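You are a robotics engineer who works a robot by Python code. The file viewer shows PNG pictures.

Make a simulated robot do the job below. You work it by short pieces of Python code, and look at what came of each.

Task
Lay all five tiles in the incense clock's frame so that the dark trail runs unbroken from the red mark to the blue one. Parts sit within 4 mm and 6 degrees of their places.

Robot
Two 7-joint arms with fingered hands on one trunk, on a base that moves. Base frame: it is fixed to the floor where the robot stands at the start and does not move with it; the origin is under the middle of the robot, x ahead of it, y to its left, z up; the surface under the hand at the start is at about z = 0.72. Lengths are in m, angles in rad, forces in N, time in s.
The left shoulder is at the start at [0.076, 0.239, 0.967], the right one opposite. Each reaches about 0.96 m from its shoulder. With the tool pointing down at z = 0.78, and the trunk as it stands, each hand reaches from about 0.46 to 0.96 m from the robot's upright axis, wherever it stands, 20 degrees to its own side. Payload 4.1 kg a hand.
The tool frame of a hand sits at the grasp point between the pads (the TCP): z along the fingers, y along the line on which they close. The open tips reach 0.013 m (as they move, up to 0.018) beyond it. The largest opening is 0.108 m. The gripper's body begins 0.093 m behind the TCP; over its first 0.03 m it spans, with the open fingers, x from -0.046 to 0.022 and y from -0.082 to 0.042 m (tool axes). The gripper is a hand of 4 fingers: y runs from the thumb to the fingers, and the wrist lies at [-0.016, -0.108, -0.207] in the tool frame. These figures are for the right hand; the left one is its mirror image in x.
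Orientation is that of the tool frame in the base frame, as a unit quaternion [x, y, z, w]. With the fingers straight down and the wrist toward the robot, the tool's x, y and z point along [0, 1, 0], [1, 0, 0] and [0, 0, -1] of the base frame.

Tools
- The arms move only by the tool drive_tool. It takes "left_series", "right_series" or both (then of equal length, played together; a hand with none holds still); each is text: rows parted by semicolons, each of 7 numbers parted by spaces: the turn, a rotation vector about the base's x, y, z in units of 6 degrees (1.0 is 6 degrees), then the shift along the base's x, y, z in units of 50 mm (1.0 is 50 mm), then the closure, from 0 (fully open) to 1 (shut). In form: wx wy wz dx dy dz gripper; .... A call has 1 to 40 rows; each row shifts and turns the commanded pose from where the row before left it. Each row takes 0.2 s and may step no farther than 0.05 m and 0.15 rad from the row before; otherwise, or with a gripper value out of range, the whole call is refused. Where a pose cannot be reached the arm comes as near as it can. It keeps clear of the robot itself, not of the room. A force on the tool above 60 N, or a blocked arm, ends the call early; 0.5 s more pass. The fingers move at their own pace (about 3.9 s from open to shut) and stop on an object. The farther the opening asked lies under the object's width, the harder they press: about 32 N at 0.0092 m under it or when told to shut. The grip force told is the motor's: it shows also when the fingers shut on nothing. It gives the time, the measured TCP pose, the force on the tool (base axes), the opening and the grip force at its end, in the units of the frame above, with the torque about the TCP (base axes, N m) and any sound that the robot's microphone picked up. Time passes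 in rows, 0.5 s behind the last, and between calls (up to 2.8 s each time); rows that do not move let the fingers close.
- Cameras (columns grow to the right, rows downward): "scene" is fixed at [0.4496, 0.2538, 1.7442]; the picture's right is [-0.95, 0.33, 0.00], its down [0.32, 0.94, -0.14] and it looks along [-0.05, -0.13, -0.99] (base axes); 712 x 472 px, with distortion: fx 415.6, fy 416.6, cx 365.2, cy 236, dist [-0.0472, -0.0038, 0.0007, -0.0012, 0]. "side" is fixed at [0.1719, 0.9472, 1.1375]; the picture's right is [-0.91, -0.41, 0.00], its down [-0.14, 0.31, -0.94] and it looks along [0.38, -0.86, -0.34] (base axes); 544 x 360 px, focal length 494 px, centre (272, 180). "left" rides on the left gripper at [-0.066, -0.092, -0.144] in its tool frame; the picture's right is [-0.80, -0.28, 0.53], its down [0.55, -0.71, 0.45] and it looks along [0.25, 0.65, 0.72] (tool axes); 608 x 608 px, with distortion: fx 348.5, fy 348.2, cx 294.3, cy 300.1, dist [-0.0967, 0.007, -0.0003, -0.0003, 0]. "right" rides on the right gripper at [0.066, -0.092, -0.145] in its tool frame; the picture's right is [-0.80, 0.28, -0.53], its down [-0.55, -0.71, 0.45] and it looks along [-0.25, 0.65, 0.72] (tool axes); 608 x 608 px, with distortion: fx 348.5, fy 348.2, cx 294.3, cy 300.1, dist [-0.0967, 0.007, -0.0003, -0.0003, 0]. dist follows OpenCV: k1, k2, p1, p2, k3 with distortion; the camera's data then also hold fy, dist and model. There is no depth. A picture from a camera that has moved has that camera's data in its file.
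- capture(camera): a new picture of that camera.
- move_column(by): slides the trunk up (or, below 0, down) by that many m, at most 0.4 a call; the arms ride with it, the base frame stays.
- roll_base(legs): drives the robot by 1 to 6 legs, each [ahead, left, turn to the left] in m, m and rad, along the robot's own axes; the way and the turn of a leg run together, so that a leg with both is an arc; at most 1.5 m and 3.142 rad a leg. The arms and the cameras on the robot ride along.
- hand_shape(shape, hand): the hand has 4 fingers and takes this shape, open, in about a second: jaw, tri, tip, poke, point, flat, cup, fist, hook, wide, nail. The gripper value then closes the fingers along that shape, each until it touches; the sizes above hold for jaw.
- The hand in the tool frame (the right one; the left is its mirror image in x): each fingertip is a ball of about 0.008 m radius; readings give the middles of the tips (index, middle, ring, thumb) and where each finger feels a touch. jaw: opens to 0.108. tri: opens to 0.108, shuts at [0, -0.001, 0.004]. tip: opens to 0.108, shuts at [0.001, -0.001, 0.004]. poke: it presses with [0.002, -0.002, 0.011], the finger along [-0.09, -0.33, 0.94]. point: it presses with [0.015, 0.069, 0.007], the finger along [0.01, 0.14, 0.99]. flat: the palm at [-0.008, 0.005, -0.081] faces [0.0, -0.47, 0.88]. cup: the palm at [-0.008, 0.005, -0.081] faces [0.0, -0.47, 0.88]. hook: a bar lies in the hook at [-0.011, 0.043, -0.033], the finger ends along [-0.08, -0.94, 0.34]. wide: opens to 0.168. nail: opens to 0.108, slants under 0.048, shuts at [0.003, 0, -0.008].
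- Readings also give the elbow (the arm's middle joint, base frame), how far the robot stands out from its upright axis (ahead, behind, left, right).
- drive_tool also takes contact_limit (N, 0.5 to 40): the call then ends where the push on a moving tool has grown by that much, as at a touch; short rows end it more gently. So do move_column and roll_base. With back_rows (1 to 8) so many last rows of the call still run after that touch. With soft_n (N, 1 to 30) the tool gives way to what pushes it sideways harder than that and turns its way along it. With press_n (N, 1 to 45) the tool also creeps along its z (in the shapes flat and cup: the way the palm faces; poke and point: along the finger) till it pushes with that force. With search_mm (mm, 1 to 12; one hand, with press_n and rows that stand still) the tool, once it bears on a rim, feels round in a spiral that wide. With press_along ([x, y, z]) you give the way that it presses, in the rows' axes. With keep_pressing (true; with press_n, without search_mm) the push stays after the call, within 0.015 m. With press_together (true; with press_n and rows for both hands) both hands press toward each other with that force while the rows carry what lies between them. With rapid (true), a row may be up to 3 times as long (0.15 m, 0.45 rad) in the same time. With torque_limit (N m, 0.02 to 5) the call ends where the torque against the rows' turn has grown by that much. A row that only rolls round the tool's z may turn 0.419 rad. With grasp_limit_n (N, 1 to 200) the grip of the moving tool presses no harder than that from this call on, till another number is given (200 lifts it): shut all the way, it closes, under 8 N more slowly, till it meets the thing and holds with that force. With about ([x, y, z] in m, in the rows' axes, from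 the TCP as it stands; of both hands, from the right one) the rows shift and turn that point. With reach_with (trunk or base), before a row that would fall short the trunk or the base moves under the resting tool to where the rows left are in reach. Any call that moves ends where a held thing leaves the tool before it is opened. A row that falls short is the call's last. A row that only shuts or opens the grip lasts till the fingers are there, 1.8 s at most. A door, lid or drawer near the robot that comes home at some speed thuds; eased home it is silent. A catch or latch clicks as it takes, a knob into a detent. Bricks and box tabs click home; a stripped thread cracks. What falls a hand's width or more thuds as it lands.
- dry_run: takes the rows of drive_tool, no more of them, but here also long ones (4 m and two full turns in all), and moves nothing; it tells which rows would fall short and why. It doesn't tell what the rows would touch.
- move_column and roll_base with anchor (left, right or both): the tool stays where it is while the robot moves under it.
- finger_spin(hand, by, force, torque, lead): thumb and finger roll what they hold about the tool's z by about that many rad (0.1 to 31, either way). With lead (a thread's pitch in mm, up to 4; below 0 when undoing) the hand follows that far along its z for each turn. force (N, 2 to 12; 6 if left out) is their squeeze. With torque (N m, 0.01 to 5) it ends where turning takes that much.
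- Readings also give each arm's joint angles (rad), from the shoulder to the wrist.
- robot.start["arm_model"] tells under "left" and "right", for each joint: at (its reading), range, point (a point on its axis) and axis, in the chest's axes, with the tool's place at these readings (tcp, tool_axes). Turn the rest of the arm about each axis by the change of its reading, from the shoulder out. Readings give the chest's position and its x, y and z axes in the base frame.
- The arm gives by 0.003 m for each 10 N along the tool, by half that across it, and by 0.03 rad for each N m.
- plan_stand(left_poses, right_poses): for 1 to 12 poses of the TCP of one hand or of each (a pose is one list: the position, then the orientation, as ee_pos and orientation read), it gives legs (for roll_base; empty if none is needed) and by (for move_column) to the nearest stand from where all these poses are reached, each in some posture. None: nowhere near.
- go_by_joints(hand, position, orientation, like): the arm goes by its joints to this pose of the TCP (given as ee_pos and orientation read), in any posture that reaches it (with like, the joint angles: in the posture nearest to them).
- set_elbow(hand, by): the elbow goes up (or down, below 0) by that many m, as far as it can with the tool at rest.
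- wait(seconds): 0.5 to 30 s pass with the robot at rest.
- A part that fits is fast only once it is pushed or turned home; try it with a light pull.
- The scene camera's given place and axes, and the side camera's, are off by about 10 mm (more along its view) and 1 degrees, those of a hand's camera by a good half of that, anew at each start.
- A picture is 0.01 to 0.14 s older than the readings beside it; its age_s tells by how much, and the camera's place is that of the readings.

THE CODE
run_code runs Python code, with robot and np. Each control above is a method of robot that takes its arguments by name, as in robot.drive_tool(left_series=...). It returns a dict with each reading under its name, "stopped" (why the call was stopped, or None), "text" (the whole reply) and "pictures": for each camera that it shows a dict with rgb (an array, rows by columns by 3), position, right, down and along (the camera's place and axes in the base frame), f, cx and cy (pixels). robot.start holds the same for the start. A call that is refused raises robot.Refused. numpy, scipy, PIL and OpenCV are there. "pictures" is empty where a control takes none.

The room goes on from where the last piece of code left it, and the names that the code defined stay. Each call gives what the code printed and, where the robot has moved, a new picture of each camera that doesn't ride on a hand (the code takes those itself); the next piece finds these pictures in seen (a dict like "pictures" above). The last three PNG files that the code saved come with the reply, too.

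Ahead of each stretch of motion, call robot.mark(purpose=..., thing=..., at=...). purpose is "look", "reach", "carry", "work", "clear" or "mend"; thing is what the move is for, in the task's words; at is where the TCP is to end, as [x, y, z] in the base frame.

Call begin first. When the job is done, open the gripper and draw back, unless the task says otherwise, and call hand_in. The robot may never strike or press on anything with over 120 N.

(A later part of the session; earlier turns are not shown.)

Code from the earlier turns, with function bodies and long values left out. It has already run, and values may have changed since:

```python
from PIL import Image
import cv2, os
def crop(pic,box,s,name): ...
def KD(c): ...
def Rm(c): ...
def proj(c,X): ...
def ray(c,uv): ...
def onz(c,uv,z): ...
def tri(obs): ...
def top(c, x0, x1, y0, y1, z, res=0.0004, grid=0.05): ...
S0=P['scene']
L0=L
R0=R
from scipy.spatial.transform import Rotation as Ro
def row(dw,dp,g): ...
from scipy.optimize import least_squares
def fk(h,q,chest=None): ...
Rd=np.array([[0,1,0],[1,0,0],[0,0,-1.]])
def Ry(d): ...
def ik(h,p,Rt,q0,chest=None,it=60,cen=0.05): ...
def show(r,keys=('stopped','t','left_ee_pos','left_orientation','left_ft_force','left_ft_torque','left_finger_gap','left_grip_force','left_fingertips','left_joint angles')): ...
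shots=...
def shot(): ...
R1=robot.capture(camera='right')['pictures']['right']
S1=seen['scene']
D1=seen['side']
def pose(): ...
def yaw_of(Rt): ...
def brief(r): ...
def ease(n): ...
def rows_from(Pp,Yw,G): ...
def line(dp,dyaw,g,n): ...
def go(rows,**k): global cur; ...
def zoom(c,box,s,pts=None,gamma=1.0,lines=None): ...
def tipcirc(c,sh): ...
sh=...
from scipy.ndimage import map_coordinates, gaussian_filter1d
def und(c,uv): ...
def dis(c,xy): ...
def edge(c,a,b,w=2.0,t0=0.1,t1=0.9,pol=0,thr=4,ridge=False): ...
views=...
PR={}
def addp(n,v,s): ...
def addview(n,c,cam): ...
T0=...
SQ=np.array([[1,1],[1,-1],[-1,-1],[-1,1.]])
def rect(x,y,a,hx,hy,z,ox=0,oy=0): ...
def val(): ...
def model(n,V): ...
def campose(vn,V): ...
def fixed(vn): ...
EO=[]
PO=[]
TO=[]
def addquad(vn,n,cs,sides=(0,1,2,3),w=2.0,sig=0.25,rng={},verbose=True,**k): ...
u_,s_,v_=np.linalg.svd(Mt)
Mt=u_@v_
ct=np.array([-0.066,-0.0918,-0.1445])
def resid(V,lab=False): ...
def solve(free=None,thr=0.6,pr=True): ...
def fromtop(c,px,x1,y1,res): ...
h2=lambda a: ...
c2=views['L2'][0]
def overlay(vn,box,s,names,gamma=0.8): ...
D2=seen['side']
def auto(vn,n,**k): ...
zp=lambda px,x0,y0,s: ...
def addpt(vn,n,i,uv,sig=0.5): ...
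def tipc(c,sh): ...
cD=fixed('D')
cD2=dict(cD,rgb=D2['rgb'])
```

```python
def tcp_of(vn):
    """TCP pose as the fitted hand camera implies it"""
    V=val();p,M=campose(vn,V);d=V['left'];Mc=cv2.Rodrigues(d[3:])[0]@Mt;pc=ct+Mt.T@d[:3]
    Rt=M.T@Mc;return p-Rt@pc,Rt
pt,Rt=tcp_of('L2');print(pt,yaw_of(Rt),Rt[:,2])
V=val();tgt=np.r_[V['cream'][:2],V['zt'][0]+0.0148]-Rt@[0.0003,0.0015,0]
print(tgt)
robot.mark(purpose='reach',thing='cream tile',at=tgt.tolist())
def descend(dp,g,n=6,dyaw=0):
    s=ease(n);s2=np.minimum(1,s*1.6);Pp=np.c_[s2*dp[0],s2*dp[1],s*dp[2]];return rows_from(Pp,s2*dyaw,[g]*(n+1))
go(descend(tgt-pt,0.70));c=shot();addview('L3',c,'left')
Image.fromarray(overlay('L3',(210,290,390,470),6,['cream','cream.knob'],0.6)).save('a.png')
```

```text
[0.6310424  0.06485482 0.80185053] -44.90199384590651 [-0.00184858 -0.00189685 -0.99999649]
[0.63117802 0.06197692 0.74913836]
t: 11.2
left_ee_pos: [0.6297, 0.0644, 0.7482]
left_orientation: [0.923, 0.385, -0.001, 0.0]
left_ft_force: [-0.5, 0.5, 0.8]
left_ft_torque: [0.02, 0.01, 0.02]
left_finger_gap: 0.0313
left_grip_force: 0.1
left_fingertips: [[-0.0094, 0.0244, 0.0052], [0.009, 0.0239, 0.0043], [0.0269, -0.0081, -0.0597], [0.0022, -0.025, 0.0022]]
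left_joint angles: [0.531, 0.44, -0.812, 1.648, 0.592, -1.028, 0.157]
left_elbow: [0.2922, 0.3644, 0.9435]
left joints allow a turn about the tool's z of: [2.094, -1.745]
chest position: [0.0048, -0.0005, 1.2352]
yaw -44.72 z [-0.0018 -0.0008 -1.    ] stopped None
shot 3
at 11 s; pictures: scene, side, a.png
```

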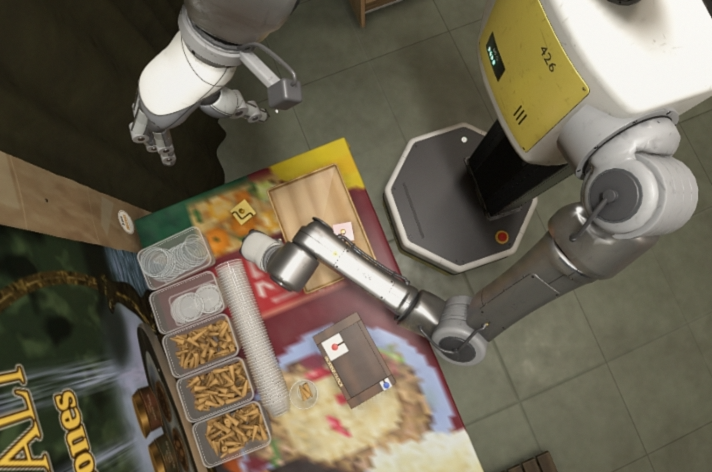

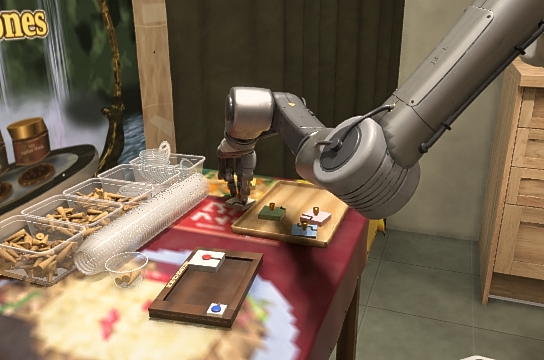

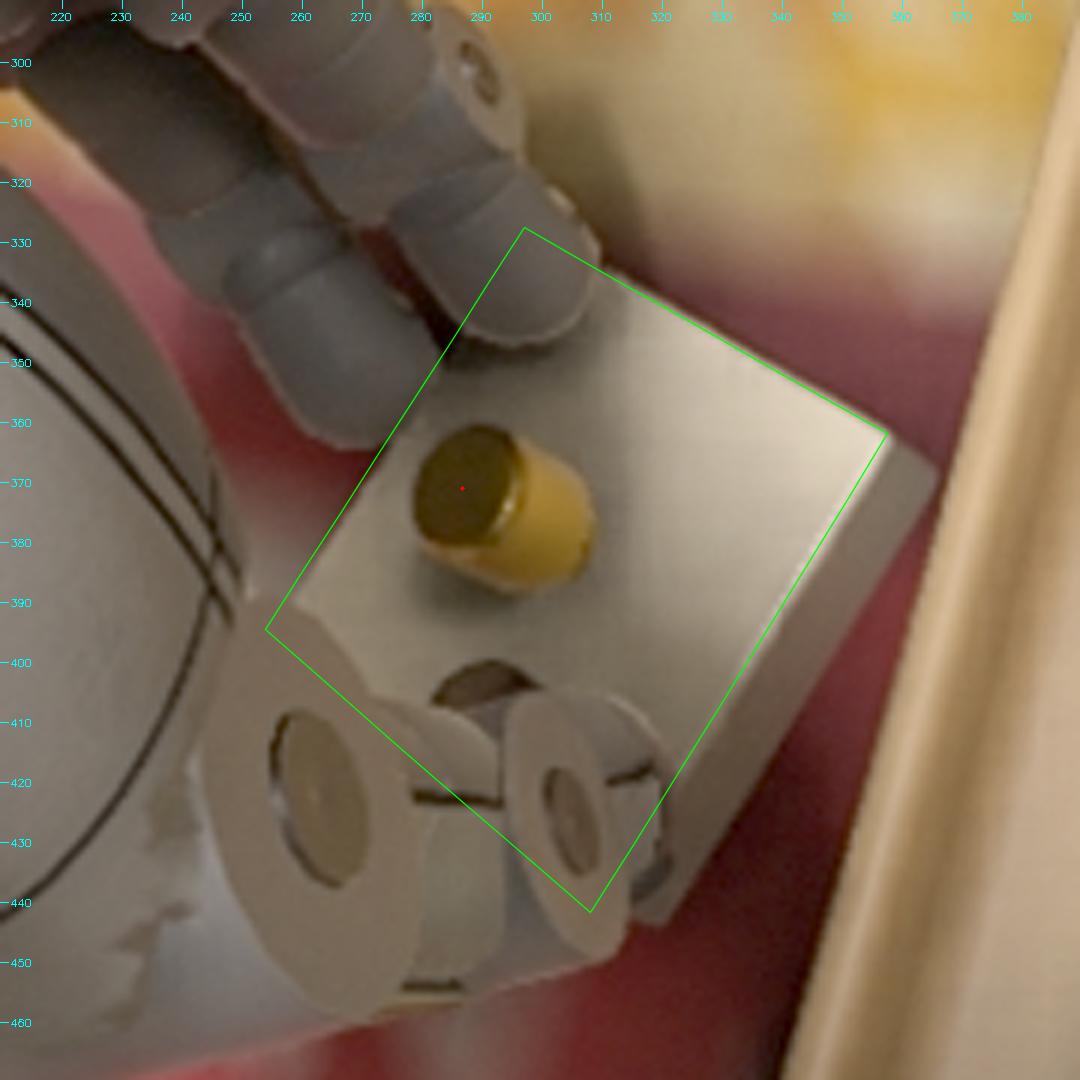

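```python
auto('L3','cream',w=3,sides=(0,1,2),rng={0:(0.1,0.42),1:(0.35,0.95),2:(0.05,0.6)})
auto('L3','yellow',w=3);auto('L3','green',w=3.5)
addpt('L3','cream.knob',0,(288,370.7),0.5);addpt('L3','cream.bot',2,(366,368),0.5)
solve(pr=False);V=val();print({k:V[k].round(4) for k in ['s','zt','ztray','th','kh','cream','left','vL3','vL2']})
pt,Rt=tcp_of('L3');print(pt,yaw_of(Rt));kn=Rt.T@(np.r_[V['cream'][:2],V['zt'][0]]-pt);print('tile top centre in tool',kn)
Image.fromarray(overlay('L3',(200,150,608,608),2.5,['cream','green','yellow','cream.knob','green.knob','yellow.knob'])).save('b.png')
if abs(kn[0])<0.002 and abs(kn[1]-0.0015)<0.002 and 0.0135<kn[2]<0.017:
    go('0 0 0 0 0 0 1; 0 0 0 0 0 0 1',grasp_limit_n=10);c=shot();addview('L4',c,'left');PR['vL4'][0]=PR['vL3'][0].copy()
    Image.fromarray(overlay('L4',(210,290,390,470),6,['cream','cream.knob'],0.6)).save('a.png')
```

```text
L3 cream ['0:1.00', '1:1.00', '2:0.92']
L3 yellow ['0:0.81', '1:0.65', '2:1.00', '3:0.86']
L3 green ['0:0.78', '1:0.47', '2:0.93', '3:0.59']
cost 107.14681621921643 330
  res ('S', 'green', 2) [ 0.66 -0.66]
  res ('L2', 'green', 0) [ 0.78 -0.14]
  res ('L2', 'green', 2) [-0.17  0.69]
  res ('R1', 'green', 2) [-0.62 -0.34]
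  res ('L3', 'green', 0) [1.77 0.08]
  res ('L3', 'green', 1) [-0.06 -0.61]
  res ('L3', 'green', 2) [-0.06  0.7 ]
  res ('L2', 'cream.bot', 'p3') [ 0.91 -0.33]
  res ('D', 'stile', 'p2') [ 0.18 -0.77]
  res ('D', 'stile', 'p1') [ 0.14 -0.62]
  res ('D', 'cream', 'p2') [-0.02  0.91]
  res ('D', 'green.bot', 'p0') [ 0.   -0.72]
  res ('tip', '', 0) [ 0.61 -1.1 ]
  res ('tip', '', 0) [0.19 0.79]
  res ('tip', '', 0) [-1.93  0.18]
  res ('tip', '', 0) [0.62 0.55]
{'s': array([0.0463]), 'zt': array([0.7337]), 'ztray': array([0.7364]), 'th': array([0.0104]), 'kh': array([0.0153]), 'cream': array([  0.6324,   0.0611, -13.9059]), 'left': array([ 0.0012, -0.0011,  0.004 , -0.0037,  0.0038, -0.0009]), 'vL3': array([-0.0002, -0.    , -0.0005, -0.0004,  0.0004, -0.0007]), 'vL2': array([ 0.0007,  0.0002,  0.0011, -0.0005, -0.0002,  0.0003])}
[0.63064311 0.06232015 0.74879064] -44.88446756672635
tile top centre in tool [0.00046653 0.00208167 0.01511497]
t: 13.3
left_ee_pos: [0.6297, 0.0644, 0.7482]
left_orientation: [0.923, 0.385, -0.001, 0.0]
left_ft_force: [-0.3, -0.2, 0.3]
left_mean force: [0.05, 0.08, 0.39]
left_ft_torque: [-0.02, 0.0, 0.02]
left_finger_gap: 0.0051
left_grip_force: 7.1
left_fingertips: [[-0.009, 0.0063, 0.0036], [0.0092, 0.0075, 0.0038], [0.0267, -0.0067, -0.0654], [0.0005, -0.0116, 0.0028]]
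left_touch: [[-0.0041, 0.004, 0.004], [0.0066, 0.0044, 0.0036], -, [-0.0003, -0.0055, 0.0027]]
left_joint angles: [0.531, 0.44, -0.812, 1.648, 0.59, -1.028, 0.159]
left_elbow: [0.2922, 0.3644, 0.9435]
left joints allow a turn about the tool's z of: [2.094, -1.745]
chest position: [0.0049, -0.0005, 1.2352]
yaw -44.72 z [-0.0018 -0.0008 -1.    ] stopped None
shot 4
at 13 s; pictures: scene, side, b.png, a.png
```

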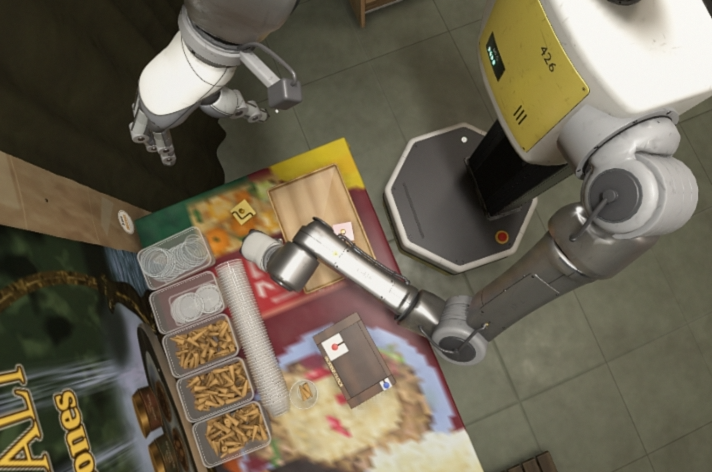

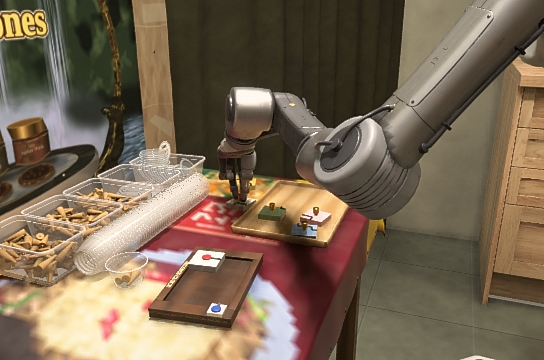

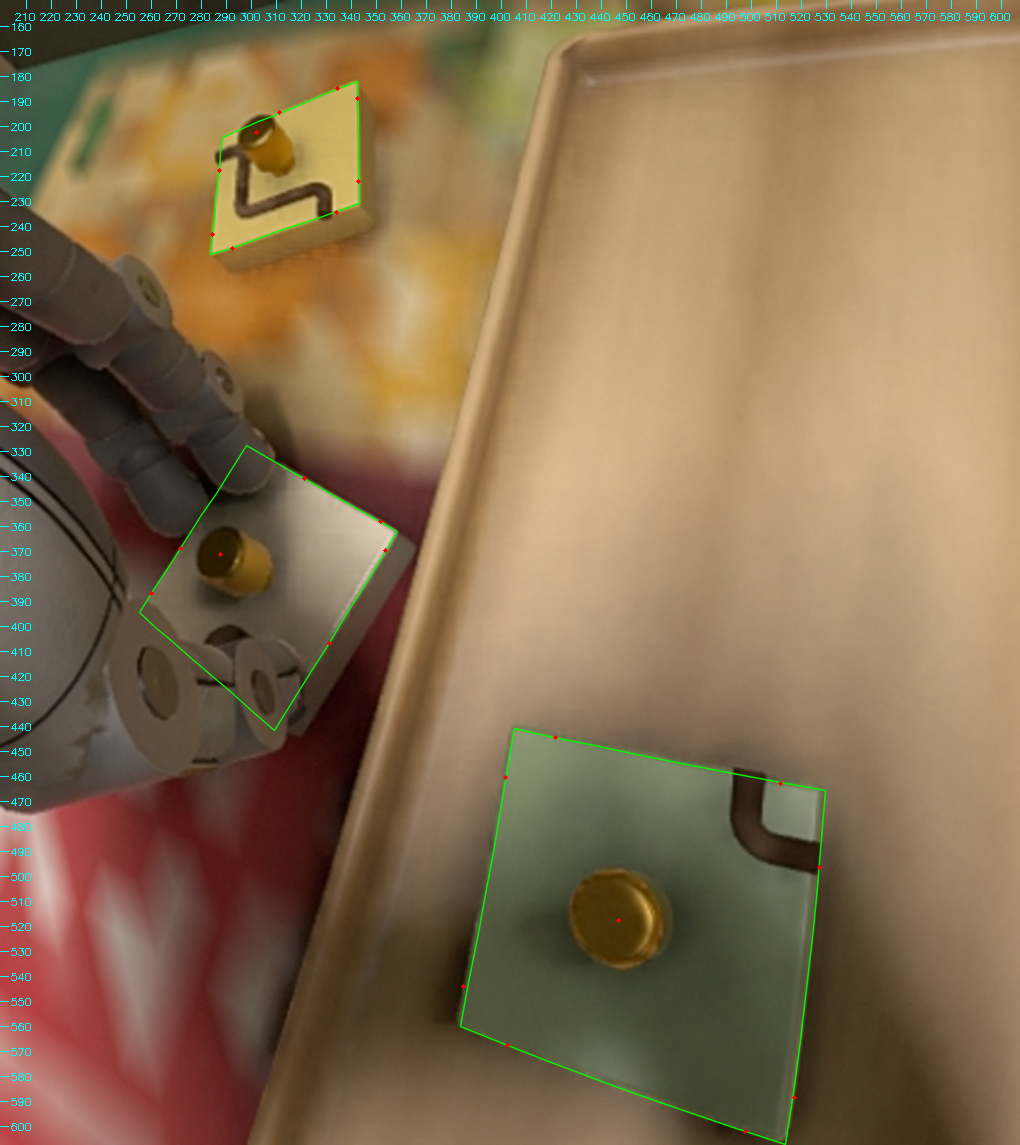

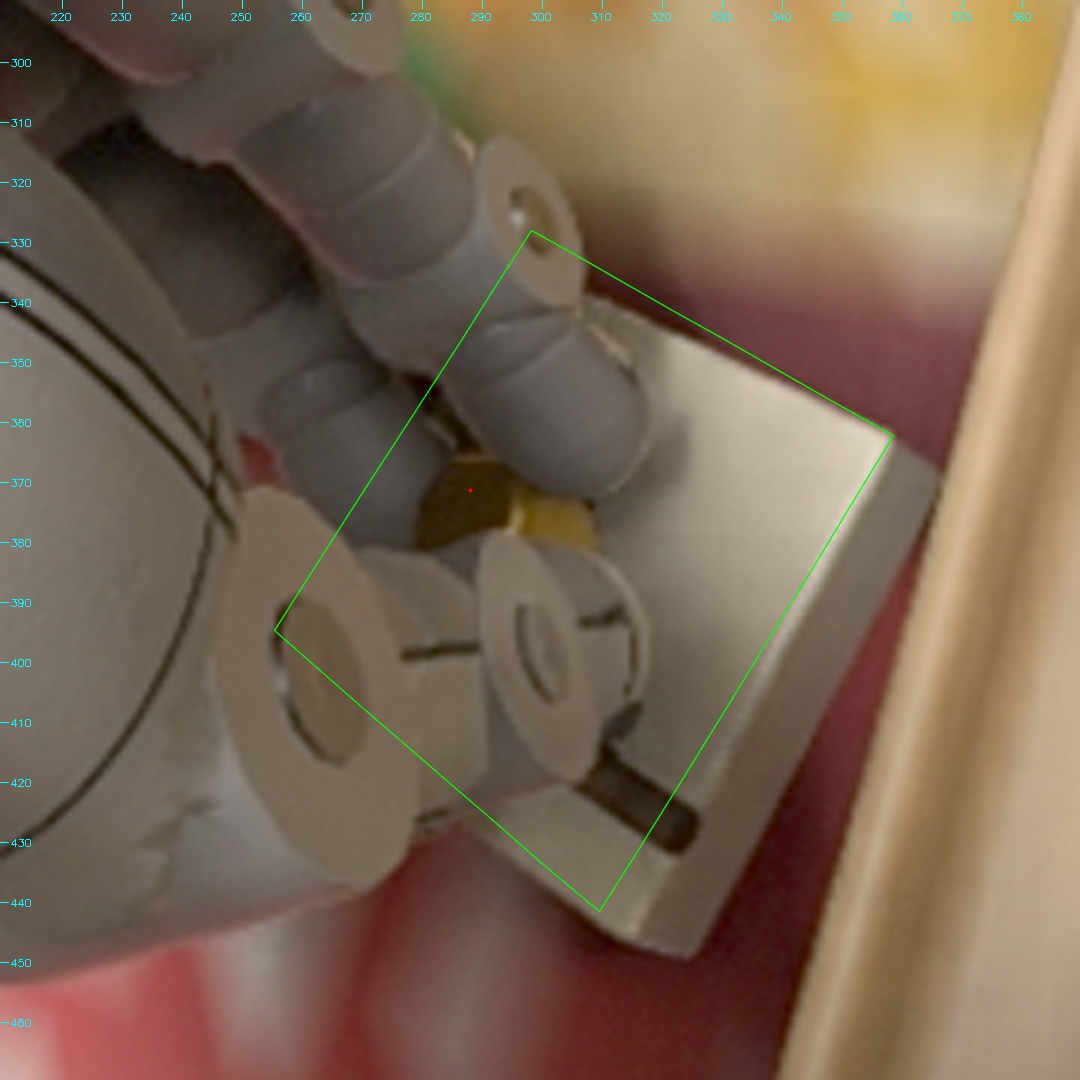

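```python
def toolcam(c):
    d=val()['left'];M=cv2.Rodrigues(d[3:])[0]@Mt;p=ct+Mt.T@d[:3]
    # level hand frame H = Rd @ tool (equal to base axes at yaw 0)
    M=M@Rd.T;return dict(c,position=Rd@p,right=M[0],down=M[1],along=M[2])
def hmodel(h,n):
    V=val();s=V['s'][0]/2;Rr=Ro.from_rotvec(np.deg2rad([h[4],h[5],0])).as_matrix()@Ro.from_euler('z',h[3],degrees=True).as_matrix()
    Q={'top':np.c_[SQ*s,np.zeros(4)],'bot':np.c_[SQ*s,np.full(4,-V['th'][0])],'knob':np.array([[0,0,V['kh'][0]]])}[n]
    return Q@Rr.T+h[:3]
def held(c,h0,spec,sd=(0.002,0.002,0.0007,6,2,2),ws=(5,2),name='a.png',hp=None):
    tc=toolcam(c);h=np.array(h0,float);M=Rm(tc);sd=np.array(sd);hp=np.array(h0 if hp is None else hp,float)
    for w in ws:
        ob=[]
        for n,i,t0,t1 in spec:
            uv=proj(tc,hmodel(h,n));r=edge(tc,uv[i],uv[(i+1)%4],w,t0,t1,thr=2.5)
            if r is not None and r[1]>0.4: ob.append((n,i,r[0],r[1]))
        def f(x,raw=False):
            hh=hp+x*sd;o=[]
            for n,i,E,_ in ob:
                q=(hmodel(hh,n)[[i,(i+1)%4]]-tc['position'])@M.T;q=q[:,:2]/q[:,2:];d=q[1]-q[0];d/=np.hypot(*d)
                o.append((E-q[0])@np.array([d[1],-d[0]])*348.5-0.15)
            return o if raw else np.r_[np.concatenate(o)/0.3,x]
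        s=least_squares(f,(h-hp)/sd,loss='soft_l1',f_scale=2);h=hp+s.x*sd
    print('held',h.round(4),'+-',(np.sqrt(np.diag(np.linalg.inv(s.jac.T@s.jac)))*sd).round(4));print([(o[0],o[1],round(o[3],2),e.round(2).tolist()) for o,e in zip(ob,f(s.x,True))])
    ln=[proj(tc,hmodel(h,n)[[0,1,2,3,0]]) for n in('top','bot')]
    Image.fromarray(zoom(tc,(220,295,390,465),6,pts=[p for o in ob for p in dis(tc,o[2])]+list(proj(tc,hmodel(h,'knob'))),lines=ln,gamma=0.6)).save(name)
    return h
spec1=[('top',1,0.35,0.95),('top',2,0.05,0.65),('top',3,0.05,0.38),('bot',2,0.1,0.9)]
H=held(shots[4]['pic'],[-0.0003,0.0005,-0.015,31+3.5,0,0],spec1,ws=(4,2))
```

```text
held [-0.0013  0.0005 -0.0145 34.8834 -1.6093  1.1743] +- [0.0002 0.0002 0.0005 0.4654 0.8801 0.9162]
[('top', 1, np.float64(1.0), [0.12, 0.04]), ('top', 2, np.float64(1.0), [-0.16, 0.08]), ('top', 3, np.float64(1.0), [0.01, 0.14]), ('bot', 2, np.float64(0.93), [0.13, -0.03])]
at 13 s; pictures: a.png
```

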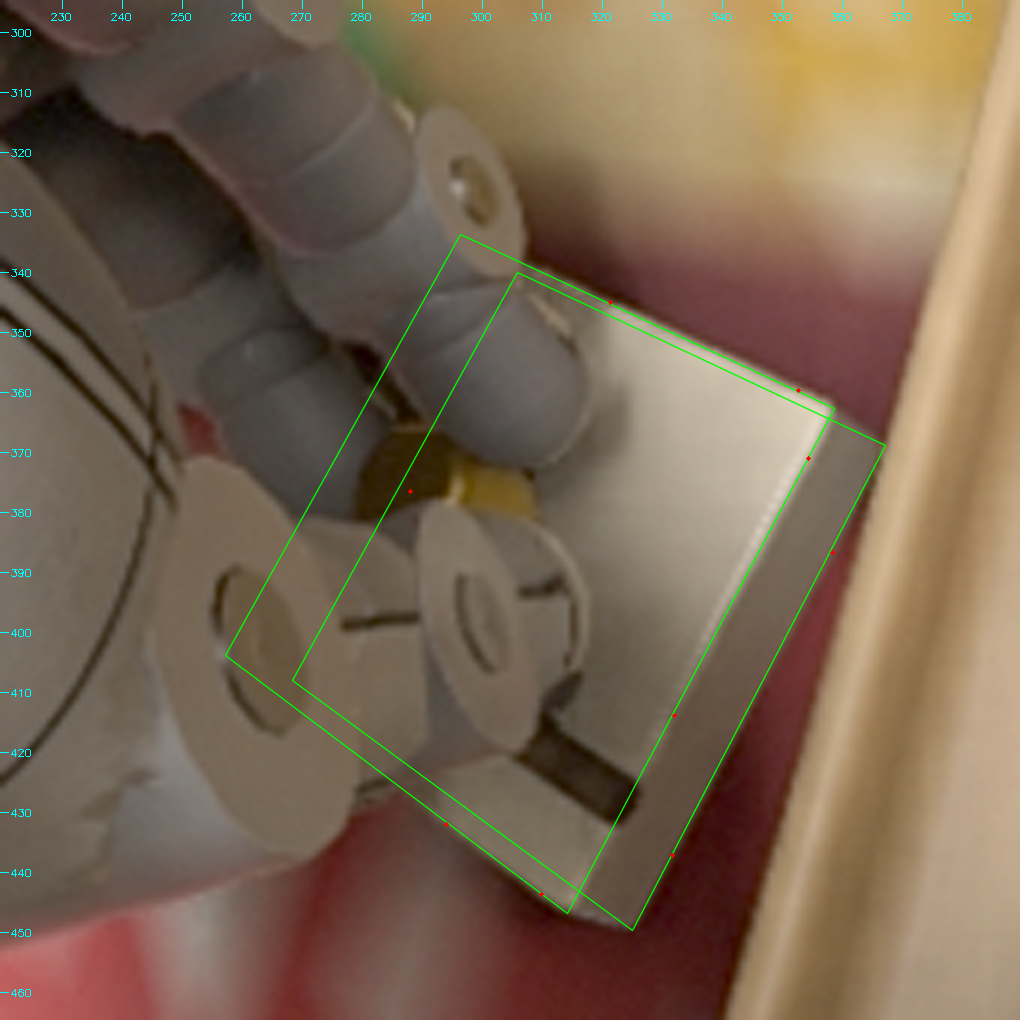

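```python
def Rz(d): return Ro.from_euler('z',d,degrees=True).as_matrix()
def cell(i,j):
    V=val();return np.r_[V['frame'][:2],V['zs'][0]]+Rz(V['frame'][2])@[0.024*i,0.048*j,0]
def arc(p0,p1,zc,dyaw,g,step=0.03,ystep=7.0,up=0.3,nmin=8):
    # straight up, a rounded way over at height zc, straight down
    p0=np.array(p0,float);p1=np.array(p1,float);d=(p1-p0)*[1,1,0];Lh=np.linalg.norm(d);u=d/Lh;rh=min(0.05,Lh/2);t=np.linspace(0,1,60)[:,None]
    a0=np.r_[p0[:2],p0[2]+(zc-p0[2])*up];a1=np.r_[p0[:2],zc];a2=a1+u*rh
    b0=np.r_[p1[:2],p1[2]+(zc-p1[2])*up];b1=np.r_[p1[:2],zc];b2=b1-u*rh
    bz=lambda a,b,c:(1-t)**2*a+2*t*(1-t)*b+t*t*c
    Q=np.vstack([p0+t*(a0-p0),bz(a0,a1,a2),a2+t*(b2-a2),bz(b2,b1,b0),b0+t*(p1-b0)])
    l=np.r_[0,np.cumsum(np.linalg.norm(np.diff(Q,axis=0),axis=1))];l0=l[75];l1=l[-60]
    n=nmin
    while True:
        s=ease(n)*l[-1];Pp=np.c_[[np.interp(s,l,Q[:,k]) for k in range(3)]].T
        Yw=np.clip((s-l0)/(l1-l0),0,1)*dyaw
        if np.diff(s).max()<=step and np.abs(np.diff(Yw)).max()<=ystep: break
        n+=1
    print('rows',n)
    return rows_from(Pp,Yw,[g]*(n+1))
def safe(rows,**k):
    d=robot.dry_run(left_series=rows)
    if 'every row is in reach' not in d['text']: print(d['text']);raise RuntimeError('dry run')
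    return go(rows,**k)
pt,Rt=tcp_of('L3');yw=val()['frame'][2]-90-H[3]
tgt=cell(-1,-1)-Rz(yw)@H[:3];print(tgt,yw)
robot.mark(purpose='carry',thing='cream tile',at=tgt.tolist())
safe(arc(pt,tgt+[0,0,0.017],0.81,yw-yaw_of(Rt),1))
c=shot();addview('L5',c,'left')
H5=held(c,H,spec1)
Image.fromarray(overlay('L5',(150,250,608,608),2.6,['fo','fi','stile'],0.6)).save('b.png')
crop(c,(0,0,608,608),1.5,'c.png')
```

```text
[0.50829113 0.32102963 0.7591405 ] -113.9111680462635
rows 16
t: 17.0
left_ee_pos: [0.5075, 0.3236, 0.7769]
left_orientation: [0.978, -0.208, 0.001, 0.0]
left_ft_force: [0.3, -0.1, -1.1]
left_ft_torque: [-0.02, 0.01, 0.02]
left_finger_gap: 0.0042
left_grip_force: 9.8
left_fingertips: [[-0.0097, 0.0059, 0.0036], [0.0092, 0.008, 0.0038], [0.0275, -0.0047, -0.0718], [-0.001, -0.0108, 0.0016]]
left_touch: [[-0.0048, 0.0036, 0.0031], [0.0057, 0.0049, 0.003], -, [0.0003, -0.0048, 0.0029]]
left_joint angles: [0.515, 1.009, -0.707, 1.7, 1.738, -1.386, -1.466]
left_elbow: [0.2494, 0.5361, 1.0656]
left joints allow a turn about the tool's z of: [2.269, -3.84]
chest position: [0.0048, 0.0007, 1.2355]
yaw -114.01 z [ 0.002  -0.0004 -1.    ] stopped None
shot 5
held [-0.0017  0.0002 -0.0142 35.2848 -1.4141  4.3471] +- [0.0002 0.0002 0.0005 0.4597 0.8285 0.9364]
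[('top', 1, np.float64(0.97), [0.04, 0.05]), ('top', 2, np.float64(0.88), [0.03, -0.16]), ('top', 3, np.float64(1.0), [-0.12, 0.22]), ('bot', 2, np.float64(1.0), [0.1, 0.04])]
at 17 s; pictures: scene, side, a.png, b.png, c.png
```

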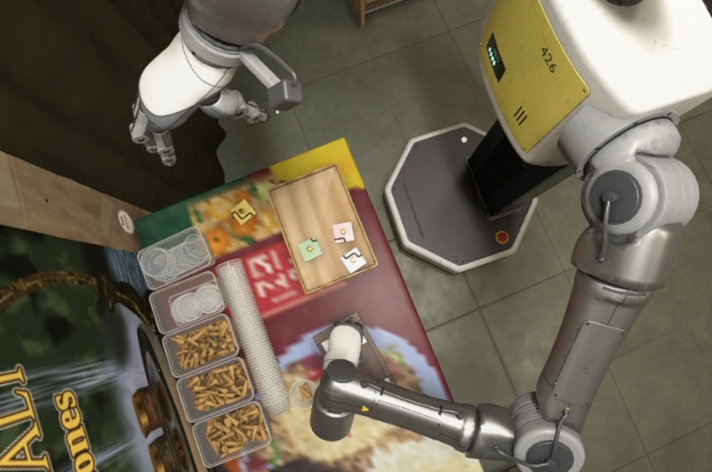

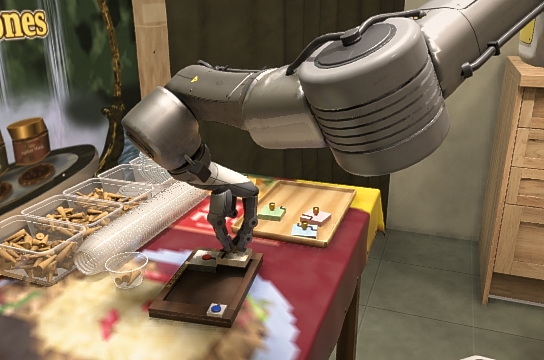

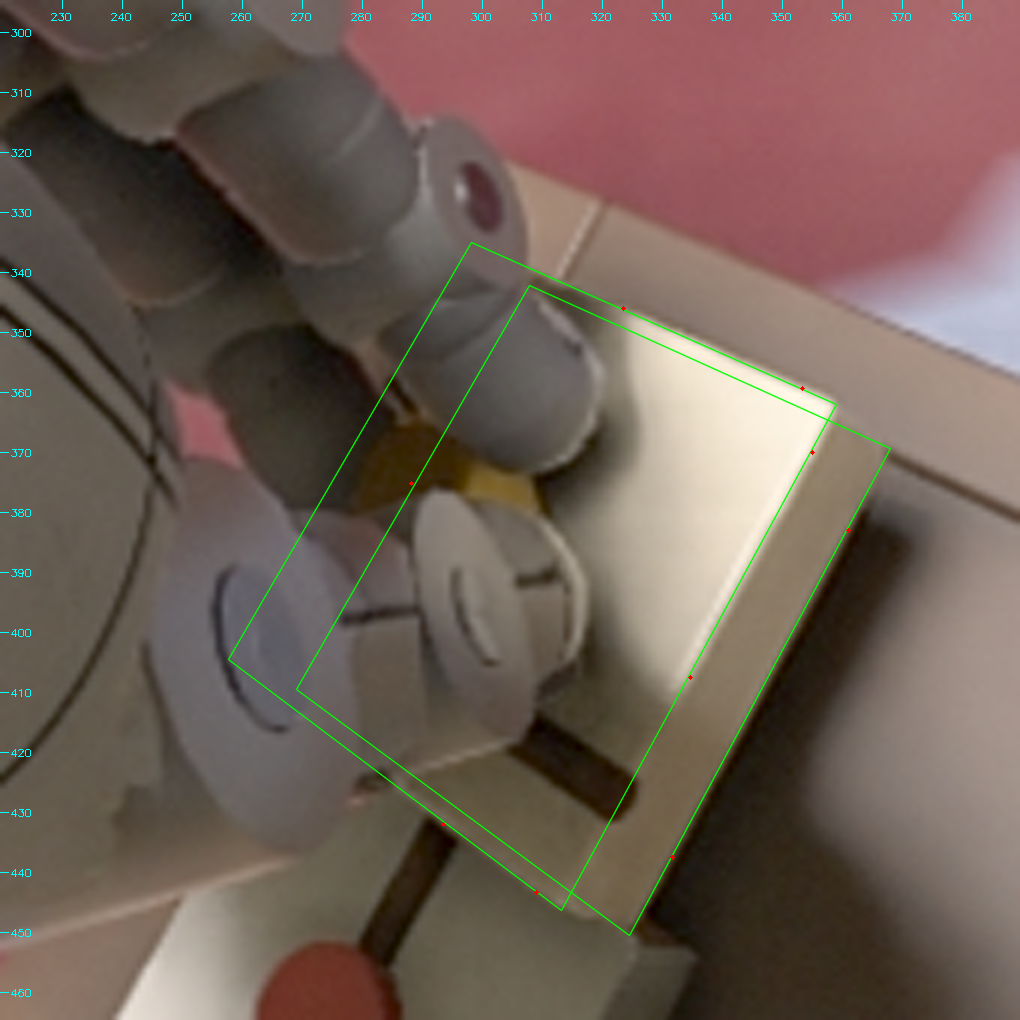

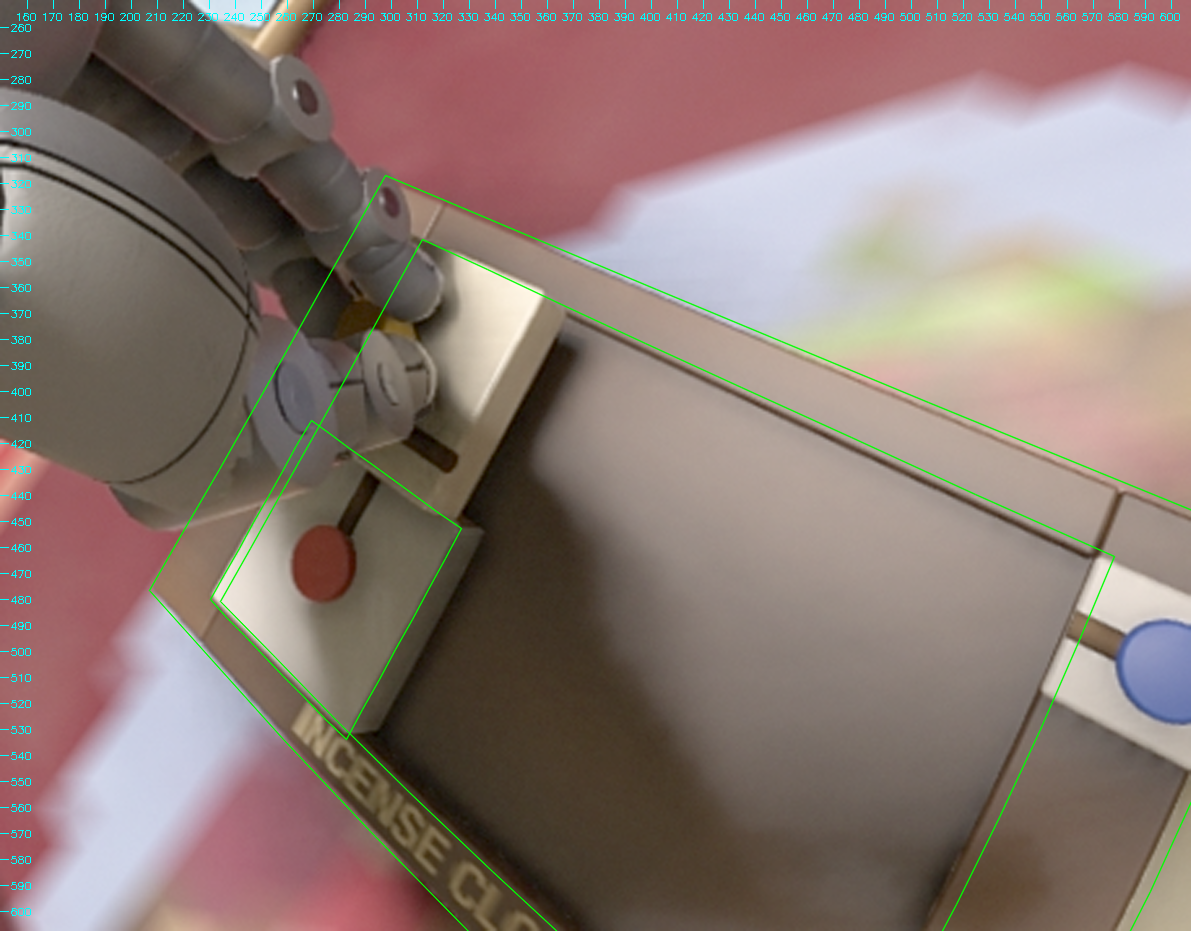

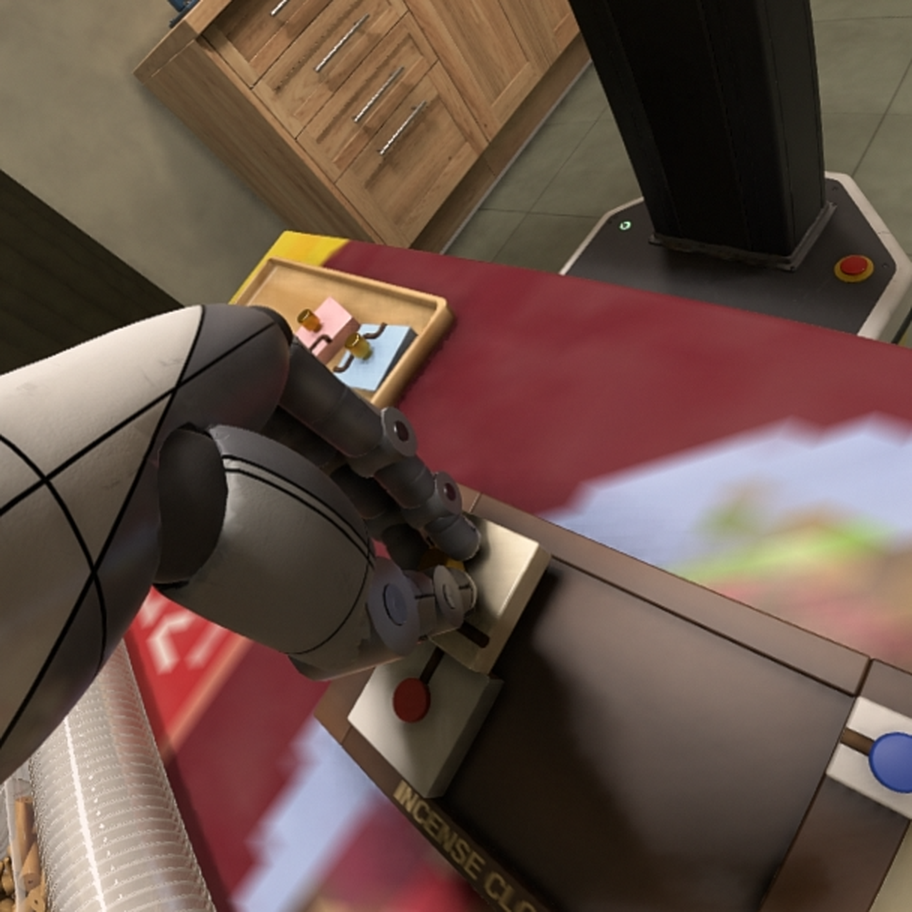

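```python
c=shots[5]['pic']
Image.fromarray(zoom(c,(195,400,385,608),5,gamma=0.5)).save('a.png')
Image.fromarray(zoom(c,(420,370,608,608),5,gamma=0.6)).save('b.png')
Image.fromarray(overlay('L5',(170,170,310,290),7,['pink','blue','pink.knob','blue.knob'],0.8)).save('c.png')
```

```text
at 17 s; pictures: a.png, b.png, c.png
```

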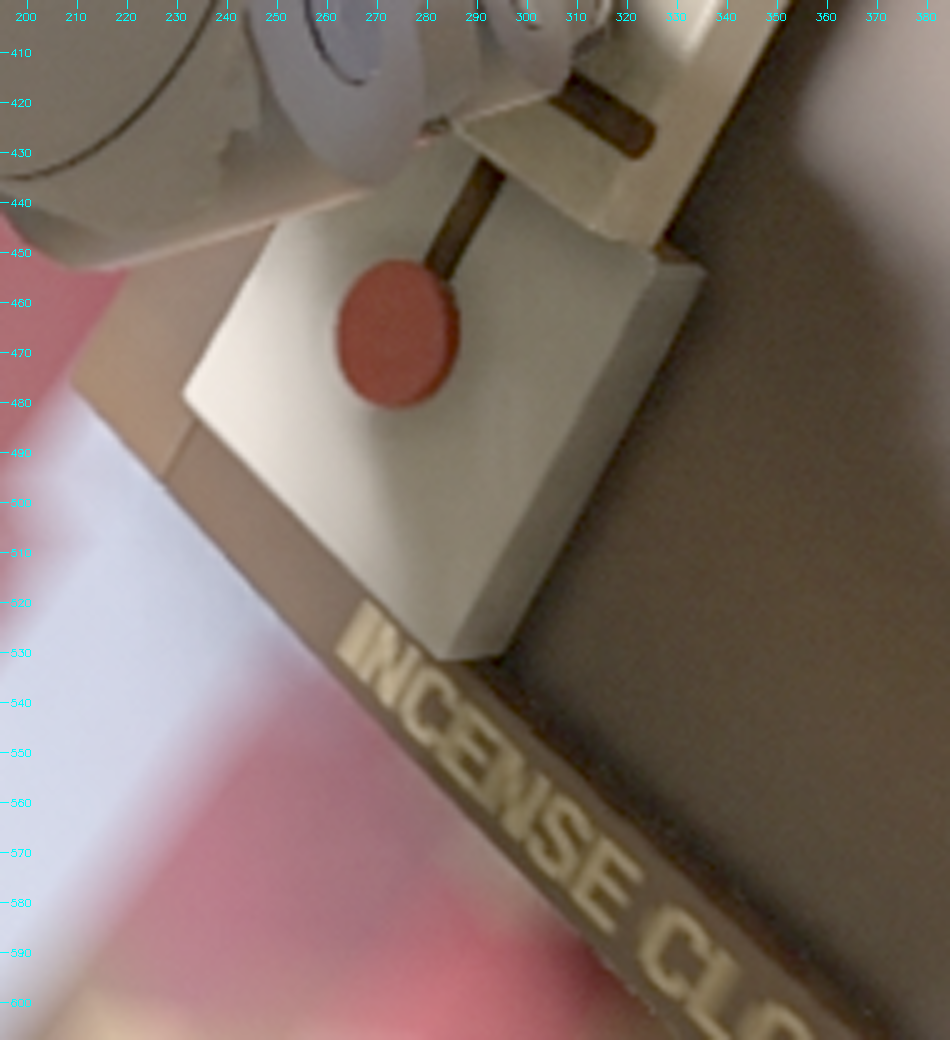

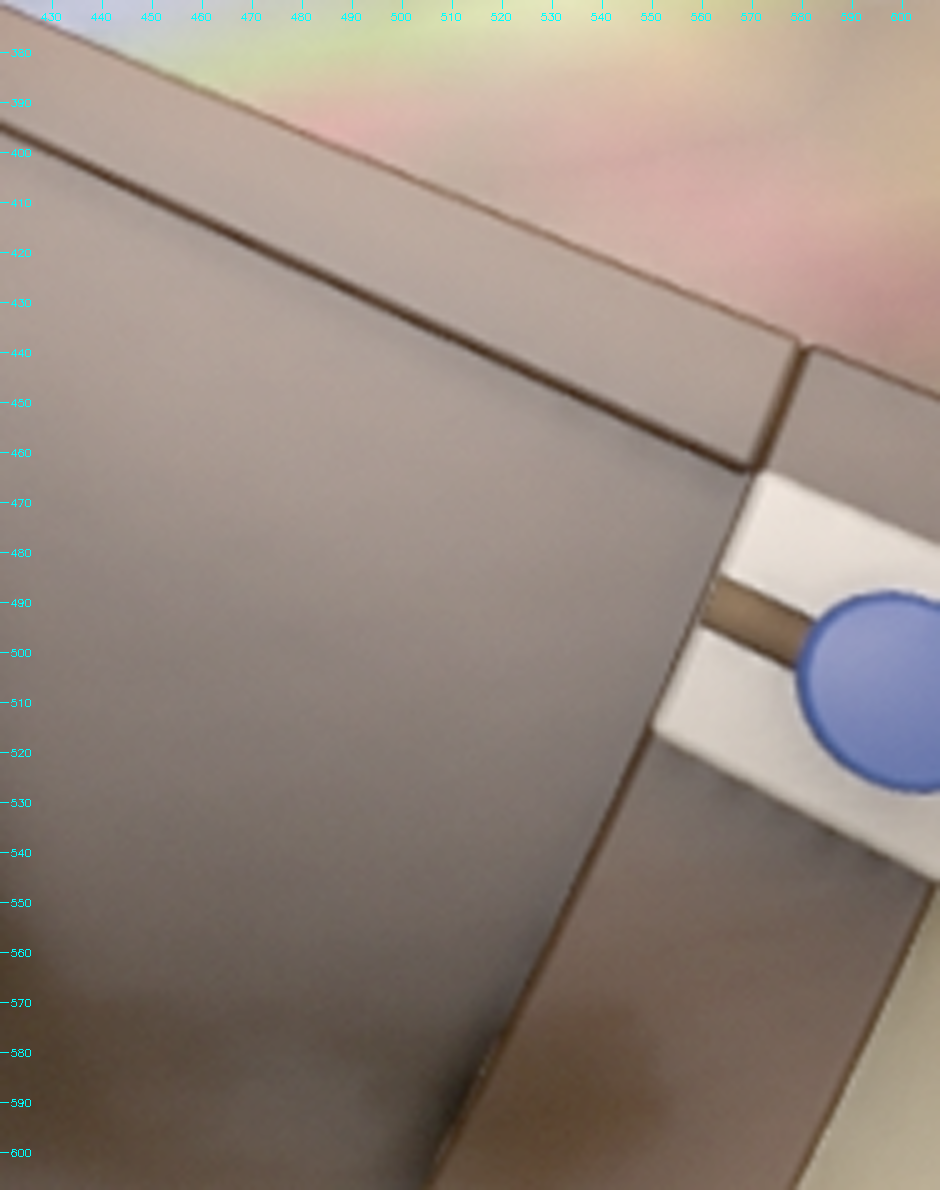

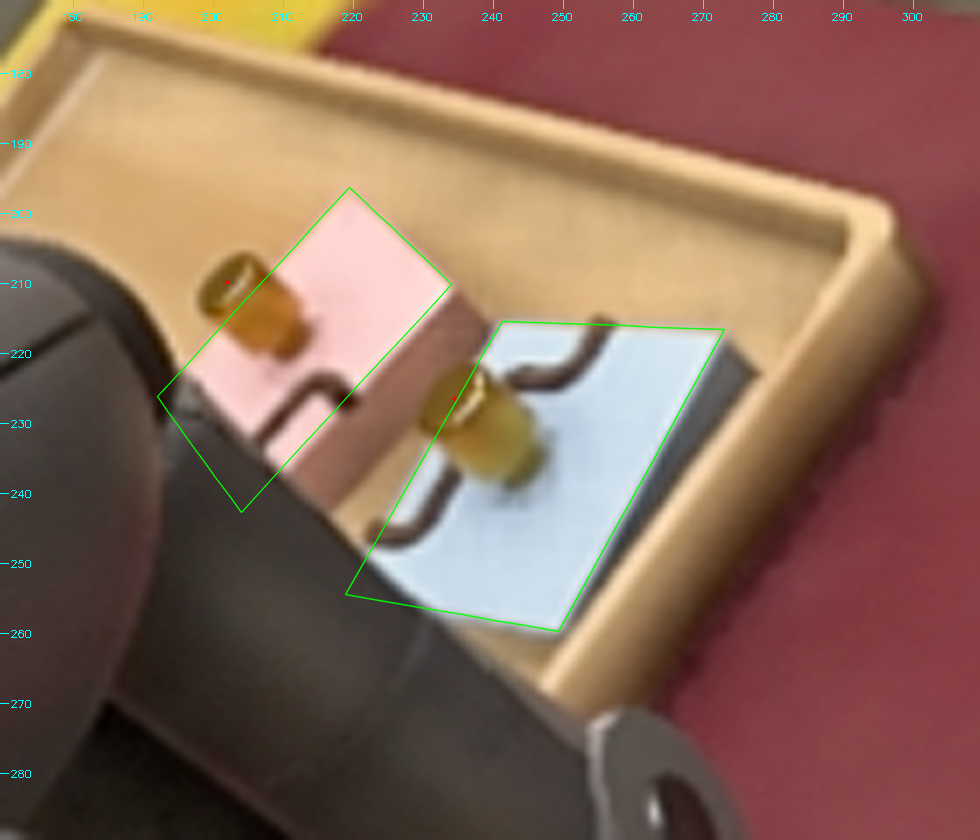

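```python
def addedge(vn,n,i,a,b,w=2,sig=0.3,**k):
    EO[:]=[e for e in EO if e[:3]!=(vn,n,i)]
    r=edge(views[vn][0],np.array(a,float),np.array(b,float),w,0.03,0.97,**k)
    if r is None: print(vn,n,i,'none');return
    print(vn,n,i,round(r[1],2),round(r[2],2));EO.append((vn,n,i,r[0],sig))
A=lambda p:zp(p,195,400,5);B=lambda p:zp(p,420,370,5)
addedge('L5','stile',0,A((190,402)),A((370,587)))
addedge('L5','stile',1,A((187,388)),A((268,235)))
addedge('L5','stile',3,A((650,272)),A((448,650)),thr=2)
addedge('L5','fo',0,A((78,395)),A((500,845)))
addedge('L5','fo',1,A((73,372)),A((125,280)),thr=2,sig=0.5)
addedge('L5','fo',2,(328,331),B((780,331)),pol=-1,sig=0.4)
addedge('L5','fo',3,B((930,903)),B((805,1175)),sig=0.5)
addedge('L5','fi',2,(372,372.5),B((735,465)),ridge=True,sig=0.6)
addedge('L5','fi',3,B((645,745)),B((495,1048)),ridge=True,sig=0.6)
addedge('L5','fi',0,A((520,700)),A((860,1005)),thr=1,sig=0.8)
addpt('L5','stile',3,A((655,262)),0.6)
auto('L5','blue',sides=(2,3));auto('L5','pink',sides=(2,3),rng={3:(0.05,0.7)})
addpt('L5','pink.knob',0,zp((229,283),170,170,7));addpt('L5','blue.knob',0,zp((453,401),170,170,7))
C=lambda p:zp(p,375,270,5)
addedge('L1','fi',2,C((400,808)),C((885,392)),ridge=True,sig=0.4,thr=1)
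addedge('L1','fi',3,C((130,510)),C((305,718)),ridge=True,sig=0.4,thr=1)
EO[:]=[e for e in EO if not(e[0] in('L2','L3') and e[1]=='green' and e[2]==0)]
solve()
Image.fromarray(overlay('L5',(150,250,608,608),2.6,['fo','fi','stile'],0.6)).save('b.png')
def inframe(X):
    V=val();return (np.atleast_2d(X)-np.r_[V['frame'][:2],0])@Rz(V['frame'][2])
def heldworld(vn,h,n):
    pt,Rt=tcp_of(vn);return hmodel(h,n)@(Rt@Rd.T).T+pt
H5=held(shots[5]['pic'],H5,spec1,hp=[-0.001,0.0004,-0.0146,35,-1,3],sd=(0.002,0.002,0.0007,6,3,4))
pt,Rt=tcp_of('L5');print(pt,yaw_of(Rt))
print('held bottom',inframe(heldworld('L5',H5,'bot')).round(4));print('start tile',inframe(model('stile',val())).round(4));print('inner',inframe(model('fi',val())).round(4))
print('seam',inframe(onz(fixed('L5'),[A((180,447)),(316.5,334)],val()['zr'][0])))
```

```text
L5 stile 0 1.0 0.06
L5 stile 1 1.0 0.05
L5 stile 3 1.0 0.12
L5 fo 0 0.97 0.09
L5 fo 1 1.0 0.1
L5 fo 2 0.91 0.08
L5 fo 3 1.0 0.1
L5 fi 2 1.0 0.06
L5 fi 3 1.0 0.11
L5 fi 0 0.69 0.12
L5 blue ['2:0.80', '3:1.00']
L5 pink ['2:1.00', '3:0.89']
L1 fi 2 1.0 0.08
L1 fi 3 1.0 0.11
scene [-0.0012 -0.0066  0.0065 -0.0033  0.0056  0.0047] +- [0.0069 0.0071 0.0031 0.007  0.0068 0.0032]
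bias_scene [0.0472] +- [0.0472]
side [-0.0011  0.0003  0.002  -0.0073 -0.0111 -0.0054] +- [0.0037 0.0033 0.0036 0.0033 0.0039 0.0042]
bias_side [0.1] +- [0.2]
left [ 0.0014 -0.0013  0.0036 -0.0035  0.004  -0.0005] +- [0.0006 0.0007 0.0014 0.0024 0.0023 0.0028]
bias_left [0.2299] +- [0.0915]
right [ 0.0021  0.0006  0.0015  0.0033  0.0081 -0.0077] +- [0.0021 0.0023 0.002  0.0038 0.0034 0.0038]
bias_right [0.0939] +- [0.0646]
vR0 [ 0.0004  0.     -0.0004 -0.0005 -0.0005  0.0006] +- [0.001  0.001  0.001  0.0017 0.0017 0.0017]
vR1 [-0.0003  0.      0.0005  0.0007  0.0009 -0.001 ] +- [0.0011 0.0011 0.001  0.0017 0.0017 0.0016]
vL1 [-0.0003  0.0002 -0.      0.001  -0.0004 -0.0003] +- [0.0011 0.001  0.001  0.0017 0.0018 0.0017]
vL2 [ 0.0007  0.0002  0.0015 -0.0009  0.0001  0.0002] +- [0.0008 0.0008 0.0008 0.0015 0.0017 0.0015]
s [0.0461] +- [0.0002]
zt [0.7341] +- [0.0015]
ztray [0.7363] +- [0.0014]
th [0.0104] +- [0.0004]
kh [0.0154] +- [0.0003]
cream [  0.6321   0.0609 -13.8633] +- [0.0012 0.0009 0.2447]
green [0.5436 0.0927 7.5774] +- [0.0011 0.0009 0.203 ]
blue [ 0.4522  0.1517 15.6045] +- [0.001  0.001  0.3966]
pink [ 0.4542  0.0791 -8.4175] +- [0.0011 0.001  0.2552]
yellow [ 0.674  -0.0497 21.3985] +- [0.0014 0.0012 0.2796]
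frame [ 0.5237  0.3732 10.9517] +- [0.001  0.0009 0.1895]
fo [0.0601 0.0941] +- [0.0002 0.0003]
fi [0.0481 0.0723] +- [0.0002 0.0003]
zr [0.7387] +- [0.0015]
zs [0.7441] +- [0.0014]
stile [ 0.0245 -0.0484  0.0467] +- [0.0002 0.0003 0.0002]
vL3 [-0.0002 -0.0001 -0.0002 -0.0006  0.0009 -0.0009] +- [0.0008 0.0008 0.0008 0.0015 0.0016 0.0015]
vL4 [0. 0. 0. 0. 0. 0.] +- [0.0012 0.0012 0.0012 0.002  0.002  0.002 ]
vL5 [-0.0001 -0.0005 -0.001   0.0003 -0.0005  0.001 ] +- [0.0009 0.001  0.0008 0.0017 0.0017 0.0016]
cost 100.23675027537224 376
  res ('S', 'green', 2) [ 0.65 -0.69]
  res ('R1', 'green', 2) [-0.62 -0.37]
  res ('L5', 'fo', 1) [ 1.35 -0.31]
  res ('L5', 'fi', 0) [ 0.14 -1.95]
  res ('L2', 'cream.bot', 'p3') [ 0.86 -0.24]
  res ('D', 'stile', 'p2') [ 0.19 -0.86]
  res ('D', 'stile', 'p1') [ 0.01 -0.72]
  res ('D', 'cream', 'p2') [0.06 0.97]
  res ('D', 'green.bot', 'p0') [-0.05 -0.79]
  res ('tip', '', 0) [ 0.76 -1.24]
  res ('tip', '', 0) [0.28 0.69]
  res ('tip', '', 0) [-1.85 -0.03]
  res ('tip', '', 0) [0.65 0.4 ]
held [-0.0021 -0.0002 -0.0137 35.3012 -1.4745  4.7778] +- [0.0002 0.0002 0.0005 0.5045 0.9021 0.9595]
[('top', 1, np.float64(0.95), [0.18, 0.11]), ('top', 2, np.float64(0.88), [0.06, -0.04]), ('top', 3, np.float64(1.0), [-0.04, 0.34]), ('bot', 2, np.float64(1.0), [-0.04, 0.04])]
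[0.50797803 0.32274494 0.77647485] -114.08019962279585
held bottom [[-0.0006 -0.0667  0.7512]
 [-0.0467 -0.0669  0.7499]
 [-0.047  -0.0209  0.7537]
 [-0.0009 -0.0208  0.755 ]]
start tile [[ 0.0478 -0.0251  0.7441]
 [ 0.0478 -0.0718  0.7441]
 [ 0.0012 -0.0718  0.7441]
 [ 0.0012 -0.0251  0.7441]]
inner [[ 0.0481  0.0723  0.7387]
 [ 0.0481 -0.0723  0.7387]
 [-0.0481 -0.0723  0.7387]
 [-0.0481  0.0723  0.7387]]
seam [[ 0.05489815 -0.07237405  0.73871395]
 [-0.05519148 -0.07299062  0.73871395]]
at 17 s; pictures: b.png, a.png
```

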